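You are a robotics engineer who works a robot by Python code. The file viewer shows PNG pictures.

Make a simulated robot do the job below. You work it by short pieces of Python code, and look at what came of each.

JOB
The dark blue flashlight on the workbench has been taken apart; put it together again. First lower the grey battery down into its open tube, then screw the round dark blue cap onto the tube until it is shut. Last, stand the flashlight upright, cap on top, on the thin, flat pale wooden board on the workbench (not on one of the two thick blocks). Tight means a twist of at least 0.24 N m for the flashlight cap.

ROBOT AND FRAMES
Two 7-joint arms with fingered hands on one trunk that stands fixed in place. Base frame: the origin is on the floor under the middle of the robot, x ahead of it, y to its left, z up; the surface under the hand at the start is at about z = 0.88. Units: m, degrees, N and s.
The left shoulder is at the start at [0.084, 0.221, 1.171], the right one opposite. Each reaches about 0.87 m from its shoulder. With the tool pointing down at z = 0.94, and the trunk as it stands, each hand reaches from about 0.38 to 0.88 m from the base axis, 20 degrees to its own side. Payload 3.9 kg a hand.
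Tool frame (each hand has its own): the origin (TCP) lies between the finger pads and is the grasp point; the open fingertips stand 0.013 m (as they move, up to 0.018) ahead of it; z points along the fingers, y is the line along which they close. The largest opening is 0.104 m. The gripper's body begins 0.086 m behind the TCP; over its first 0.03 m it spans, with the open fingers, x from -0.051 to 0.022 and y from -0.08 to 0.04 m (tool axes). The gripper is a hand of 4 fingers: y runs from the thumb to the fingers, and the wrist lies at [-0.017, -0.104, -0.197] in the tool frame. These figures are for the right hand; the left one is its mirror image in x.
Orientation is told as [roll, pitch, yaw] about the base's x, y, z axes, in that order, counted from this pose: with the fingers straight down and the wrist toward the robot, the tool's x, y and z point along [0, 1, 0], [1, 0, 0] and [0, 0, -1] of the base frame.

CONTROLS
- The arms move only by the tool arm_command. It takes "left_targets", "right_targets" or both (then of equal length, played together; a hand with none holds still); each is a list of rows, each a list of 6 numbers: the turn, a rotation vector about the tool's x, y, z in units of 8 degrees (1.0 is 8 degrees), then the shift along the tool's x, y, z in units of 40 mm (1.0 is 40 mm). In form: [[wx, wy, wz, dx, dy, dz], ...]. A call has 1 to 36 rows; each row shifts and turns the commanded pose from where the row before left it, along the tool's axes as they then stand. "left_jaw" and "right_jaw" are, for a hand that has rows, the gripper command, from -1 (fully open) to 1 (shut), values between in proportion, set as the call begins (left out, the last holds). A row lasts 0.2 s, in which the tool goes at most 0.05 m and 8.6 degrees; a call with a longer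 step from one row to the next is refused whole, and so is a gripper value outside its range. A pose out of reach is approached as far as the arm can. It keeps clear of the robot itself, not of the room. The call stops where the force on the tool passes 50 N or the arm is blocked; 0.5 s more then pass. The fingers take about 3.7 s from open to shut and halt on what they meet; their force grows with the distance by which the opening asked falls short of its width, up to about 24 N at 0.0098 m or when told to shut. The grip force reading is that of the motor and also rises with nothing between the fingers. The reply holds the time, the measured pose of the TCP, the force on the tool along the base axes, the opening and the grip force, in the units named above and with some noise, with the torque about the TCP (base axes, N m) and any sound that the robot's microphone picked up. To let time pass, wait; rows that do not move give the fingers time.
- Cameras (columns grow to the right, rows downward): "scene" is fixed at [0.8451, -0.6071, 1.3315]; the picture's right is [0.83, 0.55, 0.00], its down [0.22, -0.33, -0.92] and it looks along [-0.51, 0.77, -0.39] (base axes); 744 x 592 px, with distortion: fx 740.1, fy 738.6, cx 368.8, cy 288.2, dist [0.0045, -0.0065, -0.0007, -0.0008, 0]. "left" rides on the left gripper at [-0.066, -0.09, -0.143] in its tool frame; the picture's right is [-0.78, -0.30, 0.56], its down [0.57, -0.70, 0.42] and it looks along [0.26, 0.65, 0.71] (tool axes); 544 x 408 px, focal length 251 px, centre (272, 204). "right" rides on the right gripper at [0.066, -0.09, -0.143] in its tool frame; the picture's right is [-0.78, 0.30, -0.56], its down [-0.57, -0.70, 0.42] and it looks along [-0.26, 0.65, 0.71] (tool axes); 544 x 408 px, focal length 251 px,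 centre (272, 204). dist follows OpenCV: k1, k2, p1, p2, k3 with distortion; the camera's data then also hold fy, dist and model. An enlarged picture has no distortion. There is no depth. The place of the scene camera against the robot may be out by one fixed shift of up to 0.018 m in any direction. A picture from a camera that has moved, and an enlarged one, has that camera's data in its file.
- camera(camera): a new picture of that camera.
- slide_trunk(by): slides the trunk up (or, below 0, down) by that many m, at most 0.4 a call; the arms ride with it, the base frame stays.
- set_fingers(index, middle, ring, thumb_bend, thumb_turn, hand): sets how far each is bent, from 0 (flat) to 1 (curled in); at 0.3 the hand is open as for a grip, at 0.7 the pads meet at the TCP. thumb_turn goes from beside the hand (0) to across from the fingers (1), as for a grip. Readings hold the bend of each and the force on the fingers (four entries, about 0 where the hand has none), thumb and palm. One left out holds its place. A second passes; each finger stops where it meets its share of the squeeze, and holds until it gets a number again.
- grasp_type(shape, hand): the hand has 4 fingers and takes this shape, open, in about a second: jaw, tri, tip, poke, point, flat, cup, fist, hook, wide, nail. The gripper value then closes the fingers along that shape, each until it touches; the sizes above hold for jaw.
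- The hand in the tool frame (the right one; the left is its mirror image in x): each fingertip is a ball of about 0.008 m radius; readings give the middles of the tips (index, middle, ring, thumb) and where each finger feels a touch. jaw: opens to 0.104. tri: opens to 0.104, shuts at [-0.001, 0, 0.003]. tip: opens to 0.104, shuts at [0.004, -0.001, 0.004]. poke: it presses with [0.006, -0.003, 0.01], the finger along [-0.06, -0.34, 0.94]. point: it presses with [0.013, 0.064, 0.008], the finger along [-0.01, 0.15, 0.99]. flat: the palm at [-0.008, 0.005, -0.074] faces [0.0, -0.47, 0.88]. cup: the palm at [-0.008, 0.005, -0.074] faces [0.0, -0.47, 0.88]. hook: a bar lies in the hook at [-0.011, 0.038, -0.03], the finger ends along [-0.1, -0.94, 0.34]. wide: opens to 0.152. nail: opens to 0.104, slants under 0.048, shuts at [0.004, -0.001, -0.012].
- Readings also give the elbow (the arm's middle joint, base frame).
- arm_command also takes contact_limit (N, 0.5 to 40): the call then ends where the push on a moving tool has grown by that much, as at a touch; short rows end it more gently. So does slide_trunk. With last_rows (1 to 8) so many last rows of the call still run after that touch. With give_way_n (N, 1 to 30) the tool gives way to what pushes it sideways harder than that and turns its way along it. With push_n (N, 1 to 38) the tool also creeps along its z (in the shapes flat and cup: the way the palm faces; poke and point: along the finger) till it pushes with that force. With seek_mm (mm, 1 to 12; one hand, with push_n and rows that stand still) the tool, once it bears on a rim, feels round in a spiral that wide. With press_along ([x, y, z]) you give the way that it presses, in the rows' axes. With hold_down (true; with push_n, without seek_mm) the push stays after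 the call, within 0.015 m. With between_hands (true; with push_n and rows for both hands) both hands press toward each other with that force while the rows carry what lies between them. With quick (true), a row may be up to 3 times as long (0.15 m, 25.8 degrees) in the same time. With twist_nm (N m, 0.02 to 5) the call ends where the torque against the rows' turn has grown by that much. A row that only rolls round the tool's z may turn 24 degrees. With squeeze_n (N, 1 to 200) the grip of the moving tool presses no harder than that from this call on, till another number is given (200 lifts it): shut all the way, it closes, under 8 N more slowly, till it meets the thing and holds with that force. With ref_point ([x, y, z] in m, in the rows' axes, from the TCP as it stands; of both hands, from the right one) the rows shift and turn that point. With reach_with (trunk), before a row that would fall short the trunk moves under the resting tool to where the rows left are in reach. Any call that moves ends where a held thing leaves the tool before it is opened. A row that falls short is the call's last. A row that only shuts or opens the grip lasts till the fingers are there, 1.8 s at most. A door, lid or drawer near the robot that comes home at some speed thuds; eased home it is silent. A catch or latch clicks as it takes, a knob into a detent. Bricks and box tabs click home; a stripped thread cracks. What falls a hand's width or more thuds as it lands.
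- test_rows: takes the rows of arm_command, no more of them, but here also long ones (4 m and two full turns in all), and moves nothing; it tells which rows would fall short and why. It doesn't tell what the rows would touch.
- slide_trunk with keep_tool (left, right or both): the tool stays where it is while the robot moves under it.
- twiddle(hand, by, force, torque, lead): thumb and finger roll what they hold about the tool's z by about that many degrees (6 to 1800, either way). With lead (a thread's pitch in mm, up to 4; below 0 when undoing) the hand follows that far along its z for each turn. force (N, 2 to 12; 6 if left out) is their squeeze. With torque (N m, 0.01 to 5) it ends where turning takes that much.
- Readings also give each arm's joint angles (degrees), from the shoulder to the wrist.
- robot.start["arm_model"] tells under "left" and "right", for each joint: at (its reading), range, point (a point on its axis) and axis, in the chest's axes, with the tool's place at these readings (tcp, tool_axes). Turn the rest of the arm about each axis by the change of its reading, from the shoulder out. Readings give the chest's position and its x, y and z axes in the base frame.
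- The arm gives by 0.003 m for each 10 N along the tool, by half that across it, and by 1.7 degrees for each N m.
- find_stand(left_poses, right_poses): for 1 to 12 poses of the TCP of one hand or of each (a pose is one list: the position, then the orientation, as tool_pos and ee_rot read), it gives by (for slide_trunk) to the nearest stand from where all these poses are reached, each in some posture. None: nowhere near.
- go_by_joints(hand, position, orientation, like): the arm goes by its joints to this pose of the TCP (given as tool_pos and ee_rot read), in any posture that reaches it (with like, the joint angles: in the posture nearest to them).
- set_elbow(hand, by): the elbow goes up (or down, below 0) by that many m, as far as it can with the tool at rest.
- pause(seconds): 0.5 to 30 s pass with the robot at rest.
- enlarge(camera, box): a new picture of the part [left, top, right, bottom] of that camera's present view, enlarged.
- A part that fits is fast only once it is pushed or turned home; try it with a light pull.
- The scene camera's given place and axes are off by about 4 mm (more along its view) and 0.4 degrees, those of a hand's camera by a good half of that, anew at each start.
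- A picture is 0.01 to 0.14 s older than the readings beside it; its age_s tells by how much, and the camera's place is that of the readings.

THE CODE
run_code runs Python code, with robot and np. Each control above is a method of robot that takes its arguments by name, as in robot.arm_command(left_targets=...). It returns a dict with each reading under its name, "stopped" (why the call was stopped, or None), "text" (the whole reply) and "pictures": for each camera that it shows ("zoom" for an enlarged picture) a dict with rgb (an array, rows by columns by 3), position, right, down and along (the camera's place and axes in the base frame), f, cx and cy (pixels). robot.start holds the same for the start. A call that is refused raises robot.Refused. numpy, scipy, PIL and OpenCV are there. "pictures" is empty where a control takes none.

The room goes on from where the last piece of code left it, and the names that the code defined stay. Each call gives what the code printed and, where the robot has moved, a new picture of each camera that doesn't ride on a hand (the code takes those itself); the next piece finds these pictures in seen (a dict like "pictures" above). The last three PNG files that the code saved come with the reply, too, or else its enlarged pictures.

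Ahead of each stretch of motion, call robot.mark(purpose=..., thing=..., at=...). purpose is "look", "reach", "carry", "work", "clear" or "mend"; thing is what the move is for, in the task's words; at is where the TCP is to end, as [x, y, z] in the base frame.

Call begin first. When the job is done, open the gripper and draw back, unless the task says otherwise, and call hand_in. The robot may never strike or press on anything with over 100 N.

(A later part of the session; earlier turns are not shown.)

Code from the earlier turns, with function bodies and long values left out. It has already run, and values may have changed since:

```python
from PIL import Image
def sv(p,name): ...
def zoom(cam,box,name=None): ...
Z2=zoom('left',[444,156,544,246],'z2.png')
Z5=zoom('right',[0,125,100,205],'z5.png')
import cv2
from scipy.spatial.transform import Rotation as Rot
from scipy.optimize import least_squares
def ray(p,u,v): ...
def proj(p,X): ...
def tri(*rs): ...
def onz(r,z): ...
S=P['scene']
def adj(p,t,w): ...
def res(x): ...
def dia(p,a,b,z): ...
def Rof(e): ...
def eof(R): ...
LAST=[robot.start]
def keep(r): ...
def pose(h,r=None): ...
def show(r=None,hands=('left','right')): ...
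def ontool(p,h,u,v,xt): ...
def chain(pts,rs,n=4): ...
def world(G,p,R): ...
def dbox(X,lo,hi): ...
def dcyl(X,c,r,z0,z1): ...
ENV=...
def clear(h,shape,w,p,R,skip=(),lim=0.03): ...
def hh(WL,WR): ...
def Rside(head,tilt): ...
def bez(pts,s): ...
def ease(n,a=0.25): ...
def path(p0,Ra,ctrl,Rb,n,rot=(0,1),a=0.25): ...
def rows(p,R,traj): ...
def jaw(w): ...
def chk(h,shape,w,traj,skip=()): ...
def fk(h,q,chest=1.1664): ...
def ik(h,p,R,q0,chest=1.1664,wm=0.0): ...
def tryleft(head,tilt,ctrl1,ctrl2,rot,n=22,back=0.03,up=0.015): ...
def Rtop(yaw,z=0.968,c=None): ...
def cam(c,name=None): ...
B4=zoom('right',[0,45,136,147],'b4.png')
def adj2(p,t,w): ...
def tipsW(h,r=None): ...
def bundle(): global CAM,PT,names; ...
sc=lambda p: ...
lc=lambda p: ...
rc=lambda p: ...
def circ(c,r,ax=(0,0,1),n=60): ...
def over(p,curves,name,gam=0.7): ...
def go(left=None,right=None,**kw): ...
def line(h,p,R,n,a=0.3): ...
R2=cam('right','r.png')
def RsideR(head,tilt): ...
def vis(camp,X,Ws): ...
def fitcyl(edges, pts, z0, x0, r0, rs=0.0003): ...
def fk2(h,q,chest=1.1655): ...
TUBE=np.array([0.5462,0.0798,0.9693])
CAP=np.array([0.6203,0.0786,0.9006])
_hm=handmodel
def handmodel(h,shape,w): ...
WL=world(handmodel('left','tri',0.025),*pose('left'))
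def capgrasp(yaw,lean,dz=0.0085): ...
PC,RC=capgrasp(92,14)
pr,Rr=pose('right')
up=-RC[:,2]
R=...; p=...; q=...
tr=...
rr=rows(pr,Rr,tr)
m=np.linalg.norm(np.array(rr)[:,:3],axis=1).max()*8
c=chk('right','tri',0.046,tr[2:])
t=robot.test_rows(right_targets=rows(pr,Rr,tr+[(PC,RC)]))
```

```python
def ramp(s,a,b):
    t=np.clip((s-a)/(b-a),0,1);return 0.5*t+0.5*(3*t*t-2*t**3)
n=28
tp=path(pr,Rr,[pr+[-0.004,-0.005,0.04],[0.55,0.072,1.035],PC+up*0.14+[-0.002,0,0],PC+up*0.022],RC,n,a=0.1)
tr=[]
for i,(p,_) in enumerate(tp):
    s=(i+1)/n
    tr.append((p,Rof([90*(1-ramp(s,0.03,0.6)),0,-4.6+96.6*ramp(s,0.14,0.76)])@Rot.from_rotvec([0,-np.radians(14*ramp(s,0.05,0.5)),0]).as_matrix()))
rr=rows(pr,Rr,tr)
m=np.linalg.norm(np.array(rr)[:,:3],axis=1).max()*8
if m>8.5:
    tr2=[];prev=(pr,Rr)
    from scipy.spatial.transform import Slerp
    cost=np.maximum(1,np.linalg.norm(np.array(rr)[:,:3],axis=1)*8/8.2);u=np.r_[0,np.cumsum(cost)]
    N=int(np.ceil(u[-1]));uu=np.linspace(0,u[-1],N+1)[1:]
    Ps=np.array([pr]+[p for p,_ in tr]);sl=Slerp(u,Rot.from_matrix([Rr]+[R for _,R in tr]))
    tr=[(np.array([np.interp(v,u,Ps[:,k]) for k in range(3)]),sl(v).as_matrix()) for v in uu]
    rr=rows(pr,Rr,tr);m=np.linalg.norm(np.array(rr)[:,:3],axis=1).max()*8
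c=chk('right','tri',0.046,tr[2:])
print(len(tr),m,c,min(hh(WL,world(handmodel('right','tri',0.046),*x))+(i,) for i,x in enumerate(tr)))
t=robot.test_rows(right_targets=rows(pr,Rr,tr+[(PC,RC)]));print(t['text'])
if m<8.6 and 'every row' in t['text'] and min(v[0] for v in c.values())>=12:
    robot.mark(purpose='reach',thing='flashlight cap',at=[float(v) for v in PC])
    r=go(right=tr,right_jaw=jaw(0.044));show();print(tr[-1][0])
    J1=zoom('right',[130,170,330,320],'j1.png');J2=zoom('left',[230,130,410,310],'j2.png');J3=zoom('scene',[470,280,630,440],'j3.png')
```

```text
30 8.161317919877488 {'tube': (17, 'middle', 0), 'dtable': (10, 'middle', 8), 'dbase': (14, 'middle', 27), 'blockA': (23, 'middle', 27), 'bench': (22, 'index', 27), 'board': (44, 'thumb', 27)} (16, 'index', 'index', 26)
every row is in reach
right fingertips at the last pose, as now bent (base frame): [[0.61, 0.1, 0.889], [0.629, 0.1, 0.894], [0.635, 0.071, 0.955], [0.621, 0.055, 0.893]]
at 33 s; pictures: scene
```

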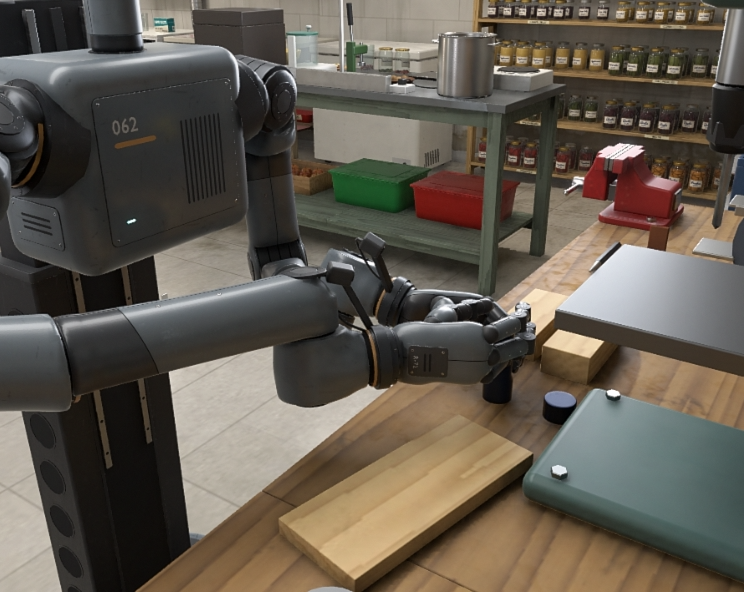

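```python
def retime(pr,Rr,tr,lim=8.2):
    rr=rows(pr,Rr,tr)
    cost=np.maximum(1,np.linalg.norm(np.array(rr)[:,:3],axis=1)*8/lim);u=np.r_[0,np.cumsum(cost)]
    N=int(np.ceil(u[-1]));uu=np.linspace(0,u[-1],N+1)[1:]
    Ps=np.array([pr]+[p for p,_ in tr]);sl=Slerp(u,Rot.from_matrix([Rr]+[R for _,R in tr]))
    return [(np.array([np.interp(v,u,Ps[:,k]) for k in range(3)]),sl(min(v,u[-1])).as_matrix()) for v in uu]
n=26;p1=pr+[0,-0.002,0.024];tr=[]
for i in range(n):
    s=(i+1)/n
    p=pr+(p1-pr)*ramp(s,0,0.2)+bez([p1,PC+up*0.125,PC+up*0.022],ramp(s,0.27,1))-p1
    tr.append((p,Rof([90*(1-ramp(s,0.03,0.58)),0,-4.6+96.6*ramp(s,0.06,0.68)])@Rot.from_rotvec([0,-np.radians(14*ramp(s,0.05,0.55)),0]).as_matrix()))
tr=retime(pr,Rr,tr)
rr=rows(pr,Rr,tr);m=np.linalg.norm(np.array(rr)[:,:3],axis=1).max()*8
c=chk('right','tri',0.046,tr[2:])
print(len(tr),m,c,min(hh(WL,world(handmodel('right','tri',0.046),*x))+(i,) for i,x in enumerate(tr)))
t=robot.test_rows(right_targets=rows(pr,Rr,tr+[(PC,RC)]));print(t['text'])
if m<8.6 and 'every row' in t['text'] and min(v[0] for v in c.values())>=12:
    robot.mark(purpose='reach',thing='flashlight cap',at=[float(v) for v in PC])
    r=go(right=tr,right_jaw=jaw(0.044));show();print(tr[-1][0])
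    J1=zoom('right',[130,170,330,320],'j1.png');J2=zoom('left',[230,130,410,310],'j2.png');J3=zoom('scene',[470,280,630,440],'j3.png')
```

```text
30 7.949023129039671 {'tube': (18, 'middle', 0), 'dtable': (21, 'wrist', 27), 'dbase': (14, 'middle', 27), 'blockA': (23, 'middle', 27), 'bench': (22, 'index', 27), 'board': (44, 'thumb', 27)} (16, 'index', 'index', 28)
every row is in reach
right fingertips at the last pose, as now bent (base frame): [[0.61, 0.1, 0.889], [0.63, 0.1, 0.894], [0.635, 0.071, 0.955], [0.621, 0.055, 0.892]]
t 39.5 stopped None chest [0.0007, 0.0007, 1.165]
left {'tool_pos': [0.5432, 0.0826, 0.9247], 'ee_rot': [-71.0, -0.1, 59.9], 'wrist_force': [-0.1, 0.5, 0.6], 'moment': [0.04, 0.0, 0.0], 'width': 0.0229, 'gripper_force': 9.0, 'shape': 'tri', 'bend': [0.61, 0.62, 1.0, 0.6, 1.0], 'finger forces': [2.3, 6.1, 0.0, 0.0, 7.9, 0.0], 'fingertips': [[-0.0075, 0.0192, 0.0035], [0.0118, 0.0185, 0.0026], [0.03, -0.005, -0.0637], [-0.0007, -0.0229, 0.0034]], 'touch': [[-0.0077, 0.0132, 0.0028], [0.011, 0.0132, 0.0035], None, [-0.0012, -0.0165, 0.0038]], 'joint angles': [-8.1, 12.8, -38.7, 116.0, -56.2, -54.0, 141.1], 'elbow': [0.0477, 0.2716, 0.8811]}
right {'tool_pos': [0.6114, 0.0782, 0.9169], 'ee_rot': [-13.8, -0.1, 92.0], 'wrist_force': [-0.5, -0.7, 0.3], 'moment': [0.01, 0.03, 0.02], 'width': 0.0421, 'gripper_force': 0.2, 'shape': 'tri', 'bend': [0.53, 0.53, 0.95, 0.54, 1.0], 'finger forces': [0.1, 0.0, 0.1, 0.0, 0.0, 0.1], 'fingertips': [[0.009, 0.0299, 0.0039], [-0.0104, 0.0307, 0.0039], [-0.0293, -0.0067, -0.0533], [0.0004, -0.031, 0.0029]], 'joint angles': [97.6, 37.2, -98.6, 87.3, 117.0, -30.4, -40.4], 'elbow': [0.3701, -0.2745, 1.243]}
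left_touch [[-0.0077, 0.0132, 0.0028], [0.011, 0.0132, 0.0035], None, [-0.0012, -0.0165, 0.0038]]
right joints allow a turn about the tool's z of [10.0, -70.0]
[0.61342505 0.07785962 0.91686725]
right [130, 170, 330, 320] (408, 544, 3) 683.9 386.2 92.5
left [230, 130, 410, 310] (408, 544, 3) 569.9 163.2 167.7
scene [470, 280, 630, 440] (590, 744, 3) 2722.0 -294.8 30.0
at 40 s; pictures: scene, j1.png, j2.png, j3.png
```

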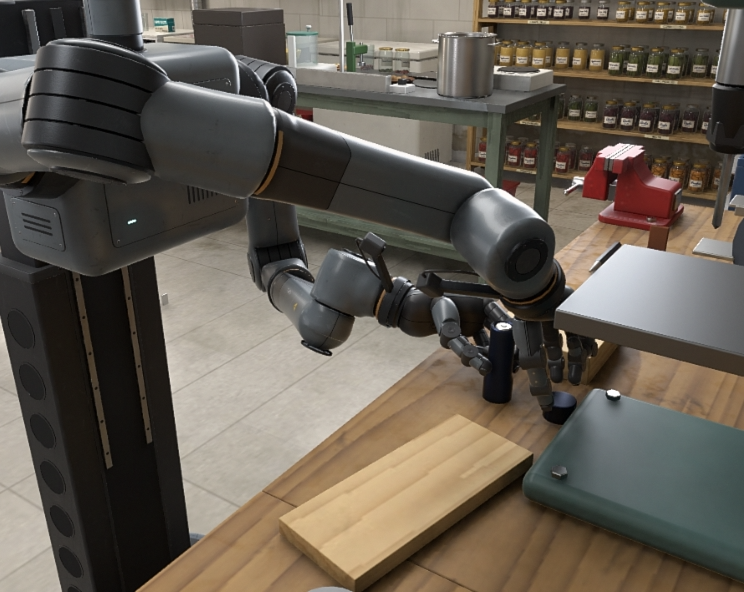

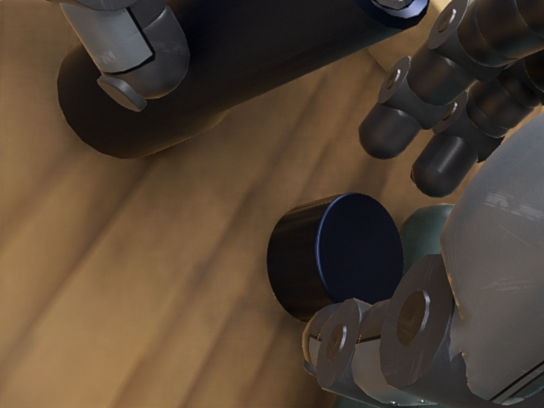

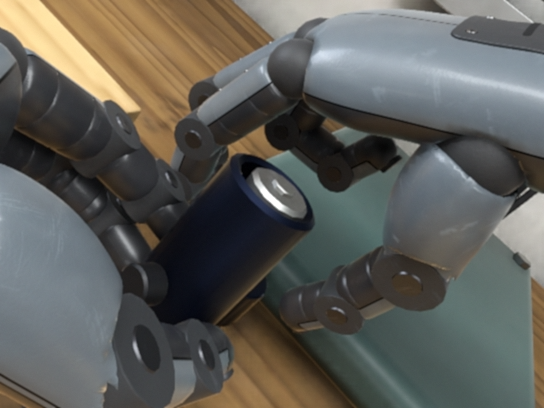

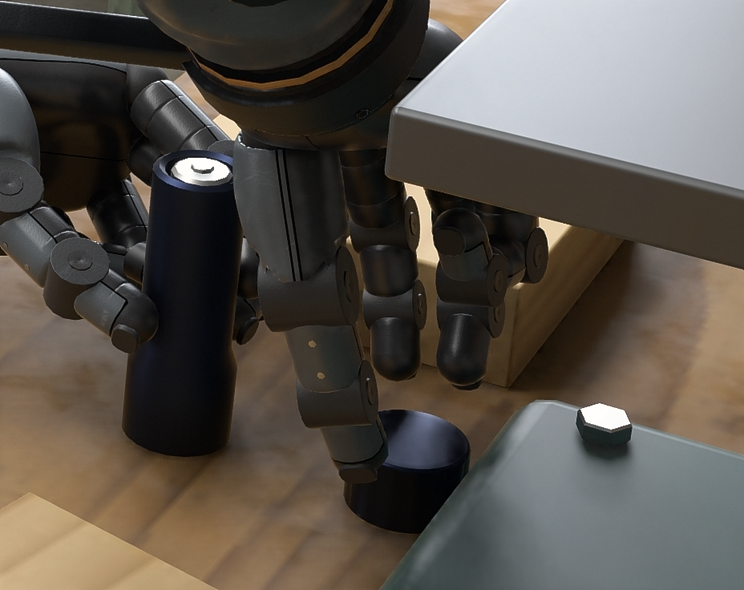

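```python
tR=tipsW('right')
def ball(p,c,r=0.008): return circ(c,r,np.array(c)-p['position'],30)
cs=[circ(CAP-[0,0,0.001],0.0178),circ([*CAP[:2],0.8797],0.0178)]
over(rc(J1),cs+[ball(J1,t) for t in tR],'o1.png');over(sc(J3),cs+[ball(J3,t) for t in tR]+[circ(TUBE,0.0107)],'o2.png');over(lc(J2),cs+[ball(J2,t) for t in tR]+[circ(TUBE,0.0107)],'o3.png')
print(tR,PC)
```

```text
[[0.60255097 0.10781953 0.91101797]
 [0.62135187 0.10926847 0.91564691]
 [0.62736822 0.07195095 0.9756387 ]
 [0.61278481 0.0472346  0.9139342 ]] [0.61874409 0.07804536 0.89552075]
at 40 s; pictures: o1.png, o2.png, o3.png
```

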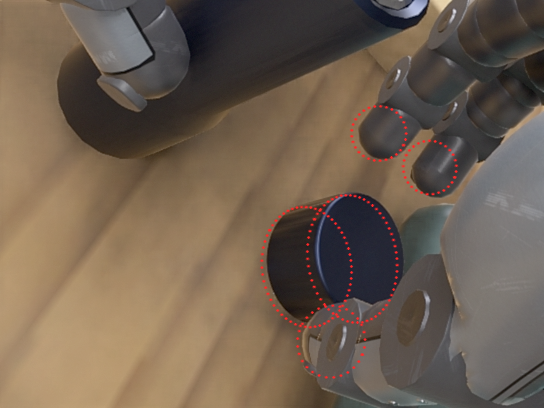

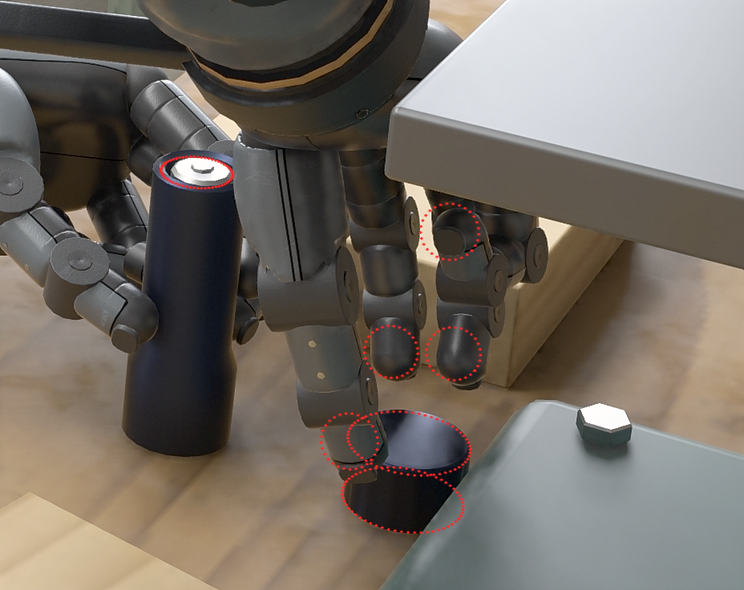

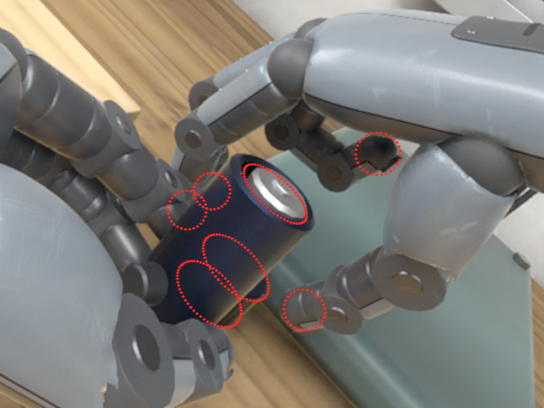

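```python
pp,R=pose('right')
r=go(right=line('right',pp+[0.006,0.0,-0.0208],R,7,a=0.4),contact_limit=2.5);show(hands=['right'])
J1=zoom('right',[160,170,320,290]);J3=zoom('scene',[510,340,620,440])
tR=tipsW('right')
over(rc(J1),cs+[ball(J1,t) for t in tR],'o1.png');over(sc(J3),cs+[ball(J3,t) for t in tR],'o2.png')
```

```text
t 41.3 stopped None chest [0.0004, 0.0005, 1.1651]
right {'tool_pos': [0.6198, 0.0794, 0.895], 'ee_rot': [-13.8, -0.2, 92.0], 'wrist_force': [-0.1, -1.5, 1.4], 'moment': [0.01, -0.02, 0.06], 'width': 0.0421, 'gripper_force': 0.2, 'shape': 'tri', 'bend': [0.53, 0.53, 0.95, 0.54, 1.0], 'finger forces': [0.9, 0.0, 0.0, 0.0, 0.0, 0.0], 'fingertips': [[0.0094, 0.0294, 0.0044], [-0.0104, 0.0307, 0.0039], [-0.0293, -0.0067, -0.0533], [0.0004, -0.031, 0.0029]], 'touch': [[0.0137, 0.031, 0.013], None, None, None], 'joint angles': [94.6, 35.1, -98.0, 84.1, 116.2, -30.3, -42.3], 'elbow': [0.3722, -0.27, 1.2235]}
left_touch [[-0.0083, 0.0121, 0.0028], [0.011, 0.014, 0.0039], None, [-0.0007, -0.0165, 0.0036]]
right_touch [[0.0137, 0.031, 0.013], None, None, None]
right joints allow a turn about the tool's z of [10.0, -60.0]
right [160, 170, 320, 290] (408, 544, 3) 854.8 380.8 115.6
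scene [510, 340, 620, 440] (590, 744, 3) 4355.3 -783.1 -306.0
at 41 s; pictures: scene, o1.png, o2.png
```

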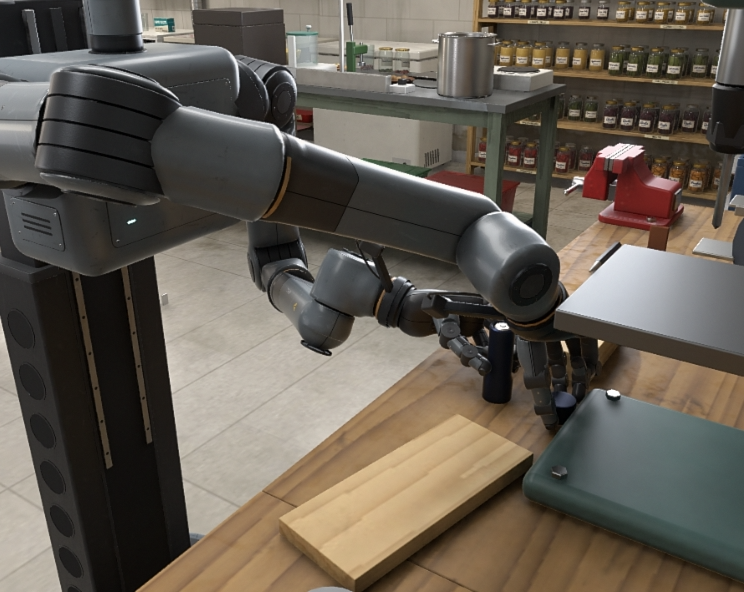

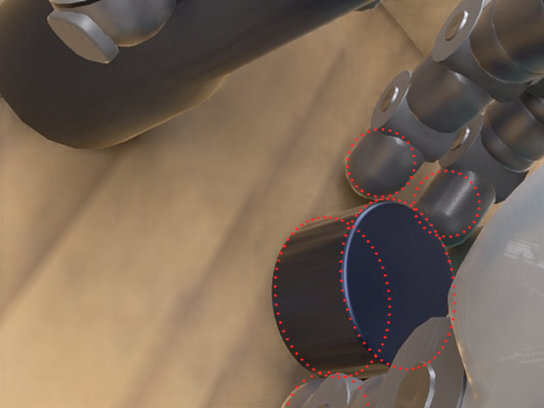

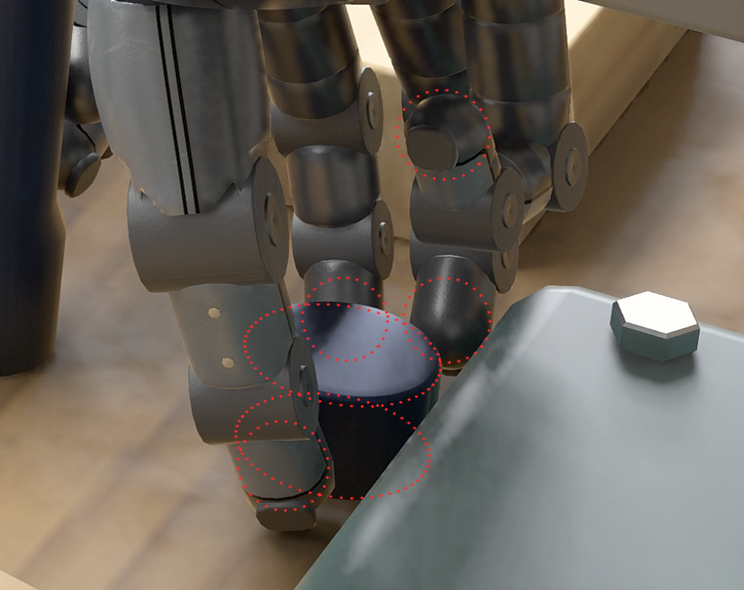

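```python
pp,R=pose('right')
a=pp+[0,0,0.0003]
r=go(right=[(a,R)]*4,right_jaw=1,squeeze_n=8);show(hands=['right'])
J1=zoom('right',[160,170,320,290],'j1.png');J3=zoom('scene',[510,340,620,440],'j3.png')
bit=tri(ray(sc(S),717,227),ray(rc(R2),418,74));print('bit',bit)
o,d=ray(sc(S),703,0);print('head',o+d*((bit[0][1]-o[1])/d[1]))
tR=tipsW('right');print(tR)
def ctr(tR):
    P3=tR[[0,1,3],:2];s=least_squares(lambda c:np.linalg.norm(P3-c[:2],axis=1)-c[2],[*P3.mean(0),0.024]);return s.x
print(ctr(tR))
```

```text
t 43.0 stopped None chest [0.0004, 0.0006, 1.165]
right {'tool_pos': [0.6199, 0.0793, 0.8949], 'ee_rot': [-13.8, -0.2, 91.9], 'wrist_force': [1.0, -0.5, 1.9], 'mean force': [0.17, 0.09, 1.2], 'moment': [0.01, 0.03, -0.01], 'width': 0.029, 'gripper_force': 8.1, 'shape': 'tri', 'bend': [0.58, 0.59, 1.0, 0.59, 1.0], 'finger forces': [4.3, 3.6, 0.0, 0.0, 7.0, 0.1], 'fingertips': [[0.0092, 0.0228, 0.0042], [-0.0111, 0.0217, 0.0034], [-0.0302, -0.0063, -0.0612], [0.0007, -0.022, 0.003]], 'touch': [[0.0081, 0.0184, 0.0053], [-0.0084, 0.015, 0.0026], None, [0.0002, -0.0148, 0.003]], 'joint angles': [94.6, 35.2, -98.0, 84.1, 116.2, -30.2, -42.2], 'elbow': [0.3722, -0.27, 1.2235]}
left_mean force [-0.15, -0.09, -0.02]
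left_touch [[-0.0081, 0.013, 0.003], [0.0104, 0.0142, 0.0038], None, [-0.0014, -0.0171, 0.004]]
right_mean force [0.17, 0.09, 1.2]
right_touch [[0.0081, 0.0184, 0.0053], [-0.0084, 0.015, 0.0026], None, [0.0002, -0.0148, 0.003]]
right joints allow a turn about the tool's z of [10.0, -60.0]
right [160, 170, 320, 290] (408, 544, 3) 854.8 380.8 115.6
scene [510, 340, 620, 440] (590, 744, 3) 4355.3 -783.1 -306.0
bit (array([0.752 , 0.0206, 1.1411]), [0.0003, 0.0003])
head [0.71302381 0.0206     1.31392241]
[[0.61121511 0.10184621 0.88870635]
 [0.63076469 0.10137451 0.89432162]
 [0.6348385  0.0732594  0.96151473]
 [0.62066484 0.05732416 0.89174285]]
[0.62048173 0.08054916 0.02322572]
at 43 s; pictures: scene, j1.png, j3.png
```

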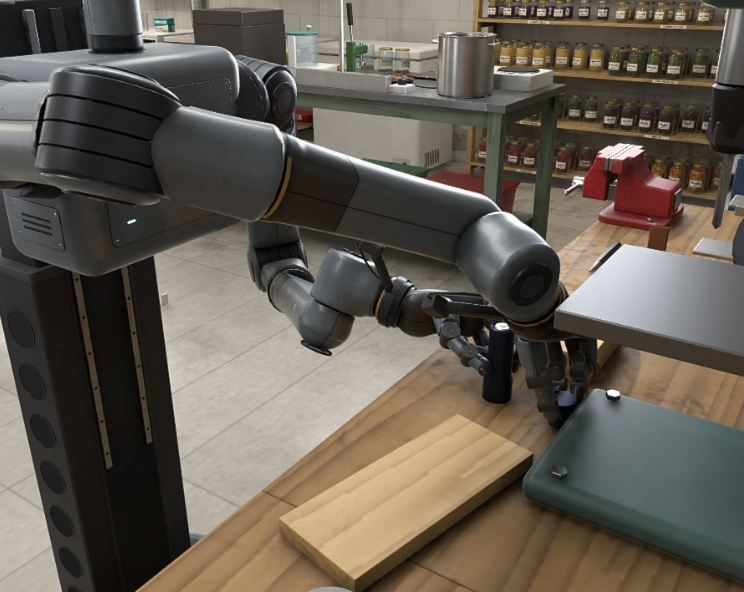

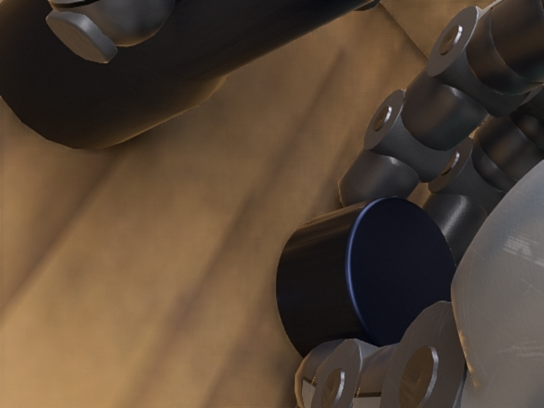

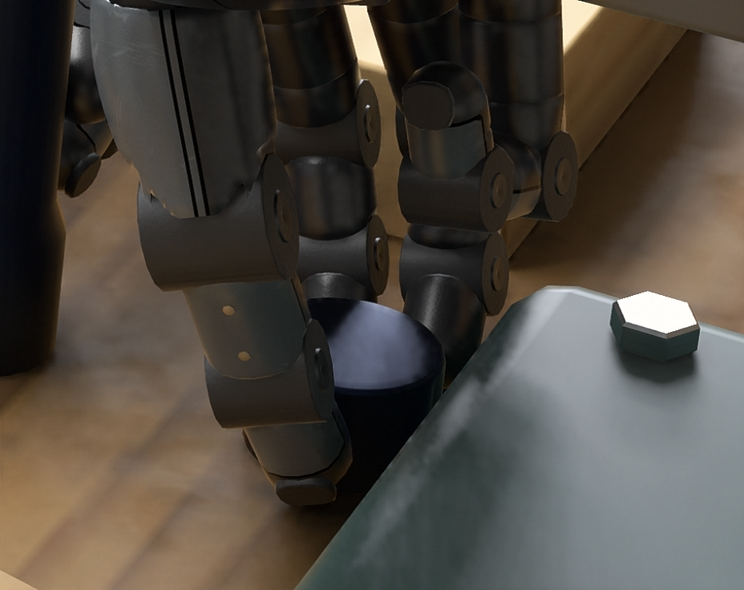

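```python
pr,Rr=pose('right')
CB=Rr.T@(np.array([0.6206,0.0802,0.880])-pr)   # cap bottom centre in tool
CA=Rr.T@np.array([0,0,1.])
print(CB,CA)
ENV['dhead']=lambda X:dbox(X,[0.70,-0.05,1.305],[1.0,0.09,1.6])
def Rz(a): return Rot.from_euler('z',a,degrees=True).as_matrix()
def cappose(dy,c):
    R=Rz(dy)@Rr;return np.array(c)-R@CB,R
c0=pr+Rr@CB
for DY in [40,60,80]:
    n=16;tr=[]
    for i in range(n):
        s=(i+1)/n
        tr.append(cappose(DY*ramp(s,0.42,1),bez([c0,c0+up*0.07,TUBE+[0.05,0,0.04],TUBE+[0,0,0.02],TUBE+[0,0,0.007]],ease(n)[i])))
    tr=retime(pr,Rr,tr)
    st=[cappose(DY,TUBE-[0,0,0.012])]+[cappose(d,TUBE-[0,0,0.014]) for d in range(DY-15,-100,-15)]
    print(DY,len(tr),chk('right','tri',0.03,tr[1:]),[hh(WL,world(handmodel('right','tri',0.03),*x)) for x in st])
    print(min(dcyl(np.vstack([circ(p+R@CB+[0,0,h],0.018) for h in (0,0.01,0.02)]),TUBE,0.0143,0.88,0.971).min() for p,R in tr))
    print(robot.test_rows(right_targets=rows(pr,Rr,tr+st))['text'].split('\n')[0])
```

```text
[0.00284646 0.00082428 0.01464678] [-0.238532    0.00349065 -0.97112836]
40 16 {'bench': (16, 'index', 0), 'dtable': (18, 'wrist', 0), 'dbase': (9, 'middle', 0), 'blockA': (23, 'middle', 0), 'board': (45, 'thumb', 0), 'tube': (9, 'index', 13), 'button': (39, 'index', 14)} [(14, 'index', 'middle'), (11, 'index', 'middle'), (12, 'index', 'middle'), (10, 'index', 'index'), (8, 'index', 'index'), (8, 'index', 'index'), (10, 'index', 'index'), (12, 'index', 'index'), (16, 'index', 'index'), (19, 'index', 'index')]
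0.006463745044476958
every row is in reach
60 16 {'bench': (16, 'index', 0), 'dtable': (18, 'wrist', 0), 'dbase': (9, 'middle', 0), 'blockA': (23, 'middle', 0), 'board': (45, 'thumb', 0), 'tube': (9, 'index', 13), 'button': (39, 'index', 14), 'chuck': (49, 'wrist', 14)} [(18, 'index', 'middle'), (13, 'index', 'middle'), (11, 'index', 'middle'), (12, 'index', 'middle'), (11, 'index', 'index'), (9, 'index', 'index'), (8, 'index', 'index'), (9, 'index', 'index'), (12, 'index', 'index'), (15, 'index', 'index'), (18, 'index', 'index')]
0.006463745044476959
every row is in reach
80 18 {'bench': (15, 'index', 0), 'dtable': (18, 'wrist', 0), 'dbase': (8, 'middle', 0), 'blockA': (22, 'middle', 0), 'board': (44, 'thumb', 0), 'tube': (9, 'index', 15), 'button': (40, 'index', 16), 'chuck': (24, 'wrist', 16)} [(18, 'thumb', 'index'), (18, 'index', 'middle'), (14, 'index', 'middle'), (12, 'index', 'middle'), (11, 'index', 'middle'), (12, 'index', 'index'), (9, 'index', 'index'), (8, 'index', 'index'), (9, 'index', 'index'), (11, 'index', 'index'), (13, 'index', 'index'), (17, 'index', 'index')]
0.006463745044476959
every row is in reach
at 43 s; pictures: scene
```

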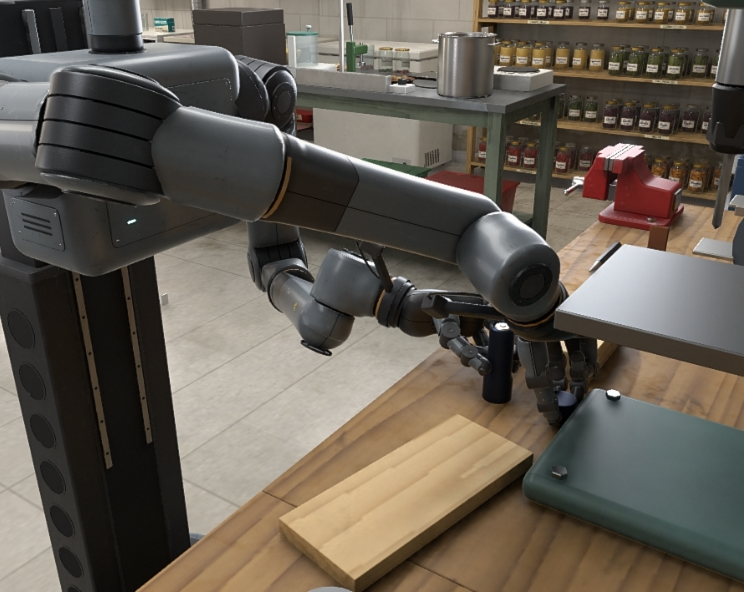

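```python
DY=60;n=18;tr=[]
for i in range(n):
    s=(i+1)/n
    tr.append(cappose(DY*ramp(s,0.42,1),bez([c0,c0+up*0.07,TUBE+[0.052,0,0.042],TUBE+[0,0,0.026],TUBE+[0,0,0.007]],ease(n)[i])))
tr=retime(pr,Rr,tr)
robot.mark(purpose='carry',thing='flashlight cap',at=[float(v) for v in cappose(DY,TUBE-[0,0,0.012])[0]])
r=go(right=tr);show();print(tr[-1][0])
M1=zoom('left',[280,150,400,270]);M2=zoom('right',[160,190,320,310]);M3=zoom('scene',[455,270,555,410])
pp,R=pose('right')
cs=[circ(TUBE,0.0107),circ(TUBE-[0,0,0.0015],0.0143),circ(pp+R@CB,0.0178,R@CA),circ(pp+R@(CB+0.0196*CA),0.0178,R@CA),circ([*TUBE[:2],0.8797],0.0167)]
over(lc(M1),cs,'o1.png');over(rc(M2),cs,'o2.png');over(sc(M3),cs,'o3.png')
```

```text
t 47.0 stopped None chest [0.0006, 0.0009, 1.1658]
left {'tool_pos': [0.543, 0.0825, 0.9248], 'ee_rot': [-71.0, -0.1, 59.9], 'wrist_force': [0.3, -0.3, 0.5], 'moment': [0.01, 0.02, -0.01], 'width': 0.0234, 'gripper_force': 9.1, 'shape': 'tri', 'bend': [0.62, 0.62, 1.0, 0.6, 1.0], 'finger forces': [2.6, 5.7, 0.0, 0.0, 8.3, 0.0], 'fingertips': [[-0.0082, 0.018, 0.0048], [0.0118, 0.0185, 0.0026], [0.03, -0.005, -0.0637], [0.0001, -0.0225, 0.0035]], 'touch': [[-0.0078, 0.0132, 0.0025], [0.0106, 0.0144, 0.0034], None, [-0.0008, -0.0167, 0.0033]], 'joint angles': [-8.2, 12.8, -38.7, 116.0, -56.3, -53.9, 141.2], 'elbow': [0.0489, 0.2716, 0.8791]}
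right {'tool_pos': [0.548, 0.0784, 0.9928], 'ee_rot': [-13.9, -0.2, 152.3], 'wrist_force': [-0.2, 0.6, -0.2], 'moment': [0.01, 0.02, 0.04], 'width': 0.029, 'gripper_force': 8.1, 'shape': 'tri', 'bend': [0.58, 0.59, 1.0, 0.59, 1.0], 'finger forces': [3.3, 3.6, 0.0, 0.0, 6.7, 0.0], 'fingertips': [[0.0092, 0.0228, 0.0042], [-0.0111, 0.0217, 0.0034], [-0.0302, -0.0054, -0.0636], [0.0007, -0.022, 0.003]], 'touch': [[0.0073, 0.0179, 0.0037], [-0.009, 0.0153, 0.0031], None, [-0.0011, -0.0147, 0.0034]], 'joint angles': [91.8, 30.1, -74.1, 69.6, 133.9, -82.7, -101.1], 'elbow': [0.3796, -0.2443, 1.2143]}
left_touch [[-0.0078, 0.0132, 0.0025], [0.0106, 0.0144, 0.0034], None, [-0.0008, -0.0167, 0.0033]]
right_touch [[0.0073, 0.0179, 0.0037], [-0.009, 0.0153, 0.0031], None, [-0.0011, -0.0147, 0.0034]]
right joints allow a turn about the tool's z of [110.0, -90.0]
[0.54662942 0.07874378 0.9912    ]
left [280, 150, 400, 270] (408, 544, 3) 854.8 40.8 183.6
right [160, 190, 320, 310] (408, 544, 3) 854.8 380.8 47.6
scene [455, 270, 555, 410] (590, 744, 3) 3110.9 -200.9 76.5
at 47 s; pictures: scene, o1.png, o2.png, o3.png
```

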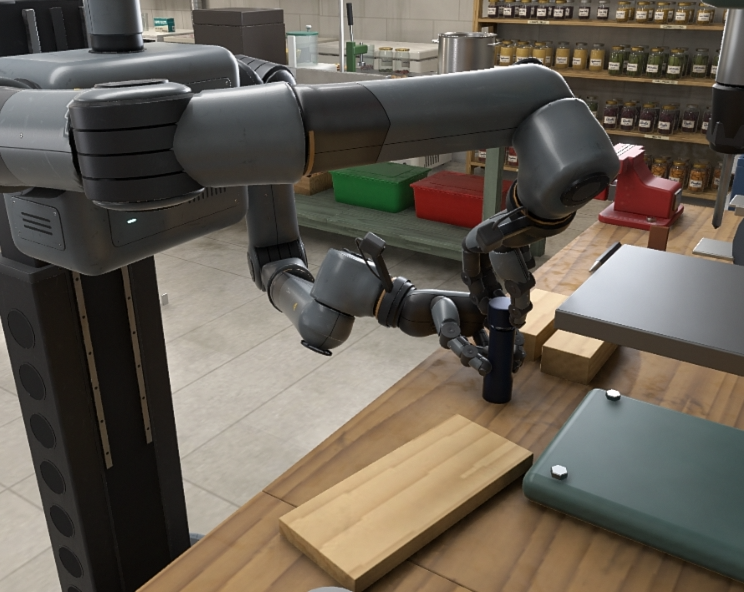

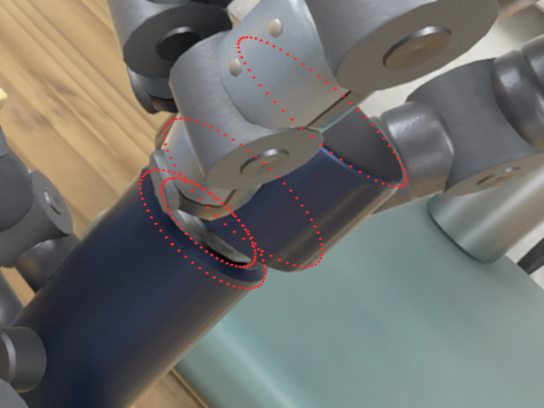

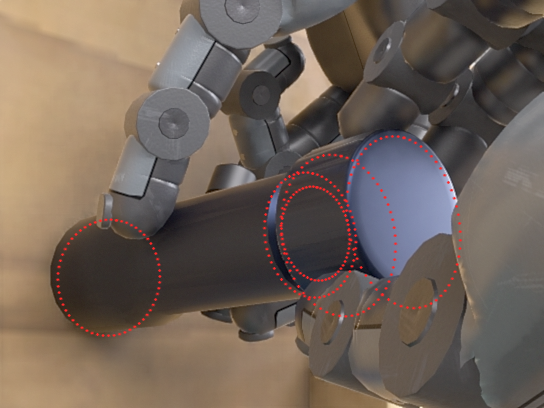

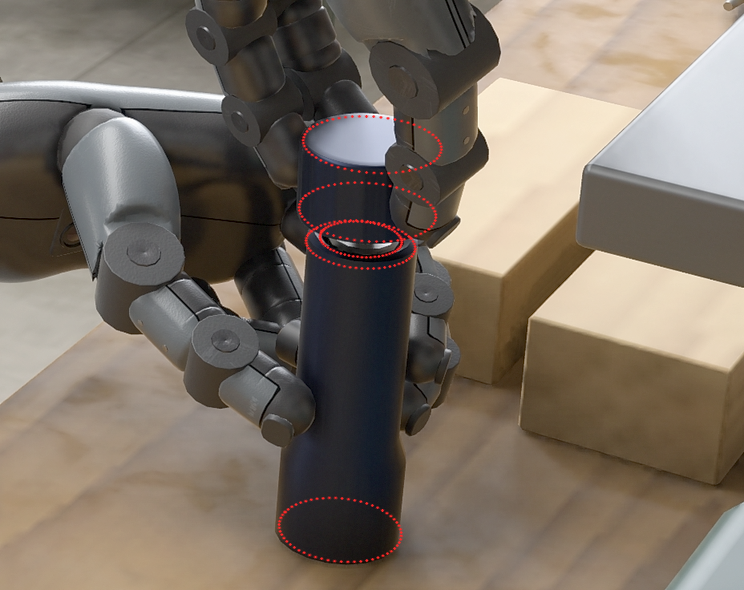

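```python
M1=zoom('left',[290,165,380,255]);M2=zoom('right',[205,215,305,290]);M3=zoom('scene',[465,285,540,360])
def bright(p,name,g=0.5,k=1.0):
    im=(255*(p['rgb']/255.)**g).astype(np.uint8)
    if k!=1: im=cv2.resize(im,None,fx=k,fy=k,interpolation=cv2.INTER_CUBIC)
    Image.fromarray(im).save(name)
bright(M1,'o1.png',k=2);bright(M2,'o2.png',k=2);bright(M3,'o3.png')
```

```text
left [290, 165, 380, 255] (408, 544, 3) 1139.8 -13.6 176.8
right [205, 215, 305, 290] (408, 544, 3) 1367.7 364.5 -59.8
scene [465, 285, 540, 360] (590, 744, 3) 5807.0 -677.8 24.8
at 47 s; pictures: o1.png, o2.png, o3.png
```

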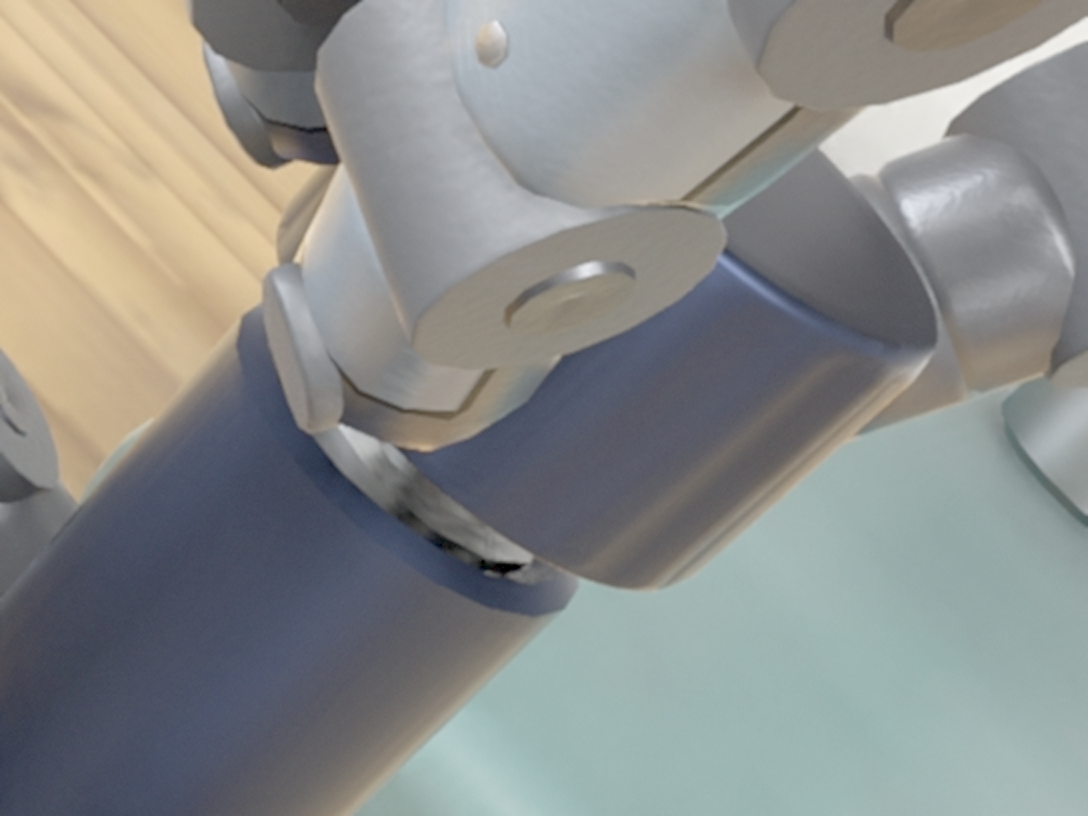

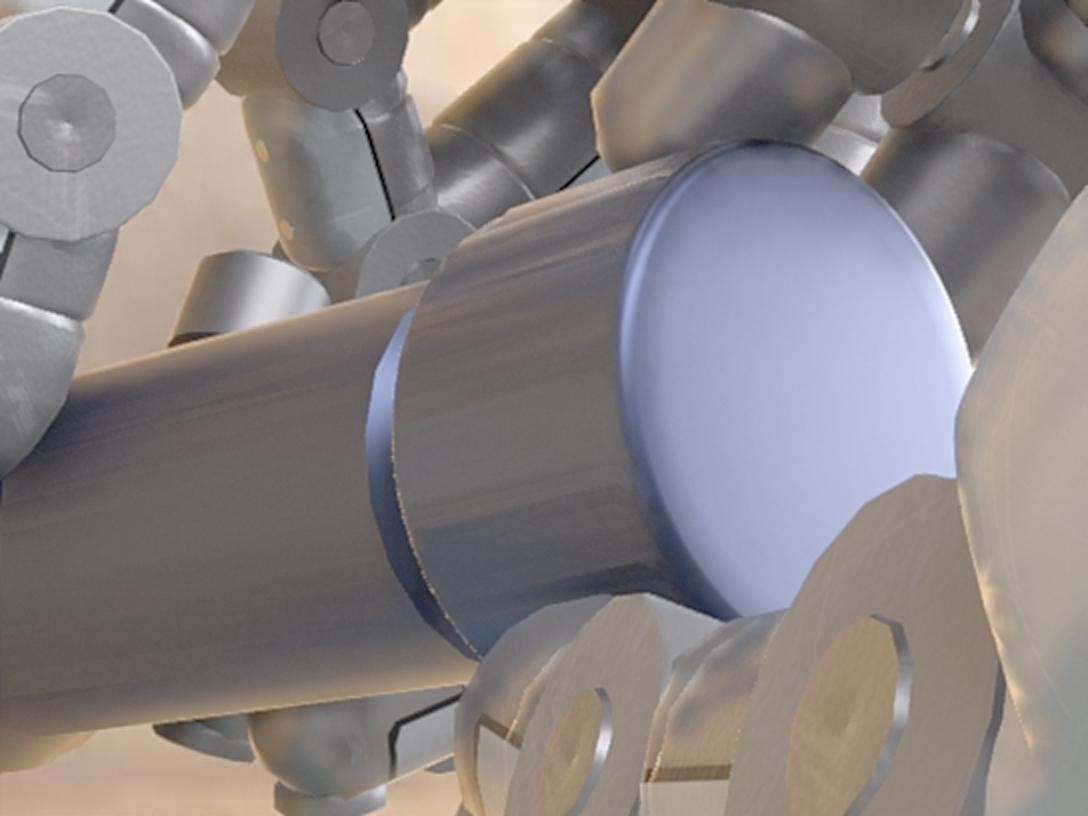

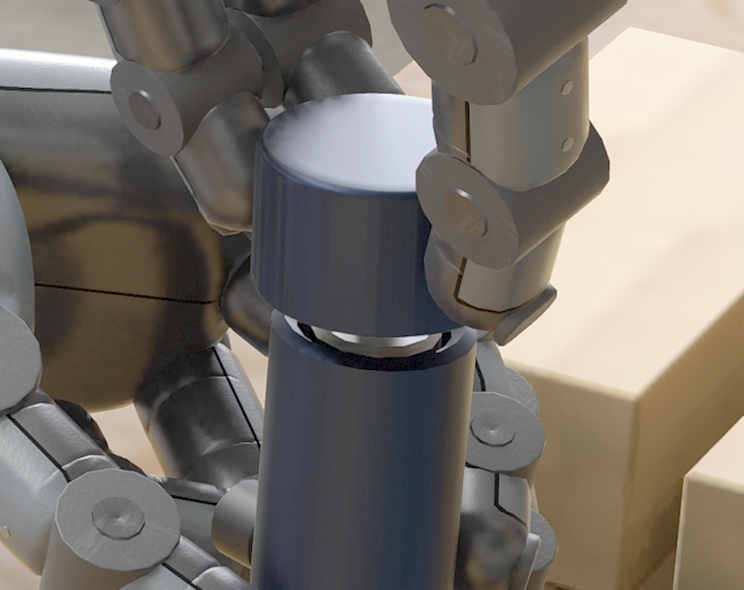

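```python
def fitbody(edges,rims,c0,r0,prior=None):
    # rims: list of (rays, height along axis, radius offset)
    def f(x):
        c=x[:3];a=np.array([x[3],x[4],1]);a/=np.linalg.norm(a);out=[]
        for o,d in edges:
            n=np.cross(a,d);n/=np.linalg.norm(n);out.append((abs((o-c)@n)-x[5])/0.0002)
        for rs,h,dr in rims:
            for o,d in rs:
                cc=c+a*h;X=o+d*((cc-o)@a)/(d@a);v=X-cc;rad=np.linalg.norm(v);v=v/rad
                tng=np.cross(a,v);nn=np.cross(tng,d);nn/=np.linalg.norm(nn)
                out.append((rad-x[5]-dr)*abs(nn@v)/0.0002)
        return out+[(x[5]-r0)/0.0003]
    s=least_squares(f,[*c0,0,0,r0],x_scale=0.001)
    print('c',s.x[:3].round(4),'lean',np.degrees(s.x[3:5]).round(2),'r',s.x[5].round(4),'rms',np.std(s.fun).round(2))
    return s.x
def rs(p,pts,k=1): return [ray(p,u/k,v/k) for u,v in pts]
l,rr_,s_=lc(M1),rc(M2),sc(M3)
capE={'l':rs(l,[(700,572),(850,440),(920,375),(283,218),(325,167)],2),'r':rs(rr_,[(510,210),(680,153)],2),'s':rs(s_,[(255,160),(250,260)])}
capB={'l':rs(l,[(410,460),(470,512),(535,556),(590,580),(640,588),(280,250)],2),'r':rs(rr_,[(470,236),(425,290),(400,360),(393,440),(402,510),(425,580),(470,648)],2),'s':rs(s_,[(252,270),(262,295),(290,316),(330,330),(380,336),(430,333)])}
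capT={'l':rs(l,[(822,152),(880,220),(925,290),(938,335)],2),'r':rs(rr_,[(760,140),(850,172),(920,250),(968,355)],2),'s':rs(s_,[(290,110),(360,94),(430,98)])}
tE={'l':rs(l,[(238,325),(80,505),(0,600),(560,615),(355,815)],2),'r':rs(rr_,[(80,377),(420,282),(110,728),(460,686)],2),'s':rs(s_,[(270,335),(262,440),(475,350),(471,390),(459,585),(251,585)])}
tRm={'l':rs(l,[(240,360),(270,440),(350,523),(440,585),(530,615)],2),'r':rs(rr_,[(375,375),(366,440),(372,510),(395,570),(425,620)],2),'s':rs(s_,[(275,340),(310,368),(370,381),(440,372),(470,352)])}
for cams in ['lrs','ls','lr']:
    g=lambda D:sum([D[c] for c in cams],[])
    xc=fitbody(g(capE),[(g(capB),0,0),(g(capT),0.0205,-0.0007)],TUBE+[0,0,0.008],0.018)
    xt=fitbody(g(tE),[(g(tRm),-0.0015,0)],TUBE,0.0145)
    print(cams,(xc[:3]-xt[:3]).round(4))
```

```text
c [0.5468 0.0797 0.9772] lean [-2.51 -1.23] r 0.0181 rms 1.79
c [0.5463 0.0803 0.97  ] lean [0.56 0.28] r 0.0145 rms 1.94
lrs [ 0.0005 -0.0006  0.0072]
c [0.5472 0.0798 0.9772] lean [-2.92 -1.57] r 0.018 rms 1.47
c [0.5466 0.0802 0.9699] lean [0.07 0.17] r 0.0145 rms 1.27
ls [ 0.0006 -0.0004  0.0073]
c [0.5464 0.0794 0.9771] lean [-2.52 -0.49] r 0.0181 rms 1.05
c [0.5458 0.0802 0.9704] lean [0.51 0.61] r 0.0146 rms 0.81
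lr [ 0.0006 -0.0007  0.0067]
at 47 s; pictures: none, as the robot has not moved
```

```python
pp,R=pose('right')
cb=np.array([0.5468,0.0796,0.9772]);ca=np.array([np.tan(np.radians(-2.6)),np.tan(np.radians(-1.0)),1]);ca/=np.linalg.norm(ca)
CB=R.T@(cb-pp);CA=R.T@ca;print(CB,CA)
TUBE=np.array([0.5462,0.0802,0.970])
w=np.cross(ca,[0.002,0.002,1]);Rn=Rot.from_rotvec(w).as_matrix()@R
tgt=TUBE+[0,0,0.0008]-Rn@CB
r=go(right=line('right',tgt,Rn,4),contact_limit=2.5);show(hands=['right']);print(tgt,eof(Rn))
M1=zoom('left',[285,170,375,260]);M2=zoom('right',[205,215,305,290]);M3=zoom('scene',[465,290,540,365])
pp,R=pose('right');print(pp+R@CB-TUBE,R@CA)
cs=[circ(TUBE-[0,0,0.0015],0.0145),circ(pp+R@CB,0.0181,R@CA),circ(pp+R@(CB+0.02*CA),0.0178,R@CA),circ(TUBE-[0,0,0.03],0.0145)]
over(lc(M1),cs,'o1.png',.5);over(rc(M2),cs,'o2.png',.5);over(sc(M3),cs,'o3.png',.5)
```

```text
[0.00325901 0.00156582 0.01526981] [-0.20446559  0.03554007 -0.97822836]
t 48.2 stopped None chest [0.0005, 0.0005, 1.1658]
right {'tool_pos': [0.5459, 0.078, 0.9853], 'ee_rot': [-11.4, -1.6, 151.9], 'wrist_force': [0.0, -0.8, 1.0], 'moment': [0.01, -0.02, -0.04], 'width': 0.029, 'gripper_force': 7.5, 'shape': 'tri', 'bend': [0.58, 0.59, 1.0, 0.59, 1.0], 'finger forces': [3.3, 3.6, 0.0, 0.0, 6.9, 0.0], 'fingertips': [[0.0092, 0.0228, 0.0042], [-0.0111, 0.0217, 0.0034], [-0.0302, -0.0054, -0.0636], [-0.0003, -0.0222, 0.0019]], 'touch': [[0.0066, 0.0186, 0.0044], [-0.0089, 0.0158, 0.0026], None, [-0.0001, -0.0144, 0.0031]], 'joint angles': [91.5, 27.6, -74.2, 65.9, 134.2, -85.2, -100.5], 'elbow': [0.3801, -0.2342, 1.2087]}
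left_touch [[-0.0074, 0.0125, 0.0033], [0.0103, 0.014, 0.004], None, [0.0, -0.0169, 0.0044]]
right_touch [[0.0066, 0.0186, 0.0044], [-0.0089, 0.0158, 0.0026], None, [-0.0001, -0.0144, 0.0031]]
right joints allow a turn about the tool's z of [110.0, -90.0]
[0.54813754 0.0793026  0.98634608] [-11.6518938   -2.08397838 152.25198281]
left [285, 170, 375, 260] (408, 544, 3) 1139.8 9.1 154.1
right [205, 215, 305, 290] (408, 544, 3) 1367.7 364.5 -59.8
scene [465, 290, 540, 365] (590, 744, 3) 5807.0 -677.8 -14.5
[-0.0021484  -0.00141315 -0.00026291] [-0.00339069  0.00983392  0.9999459 ]
at 48 s; pictures: scene, o1.png, o2.png, o3.png
```

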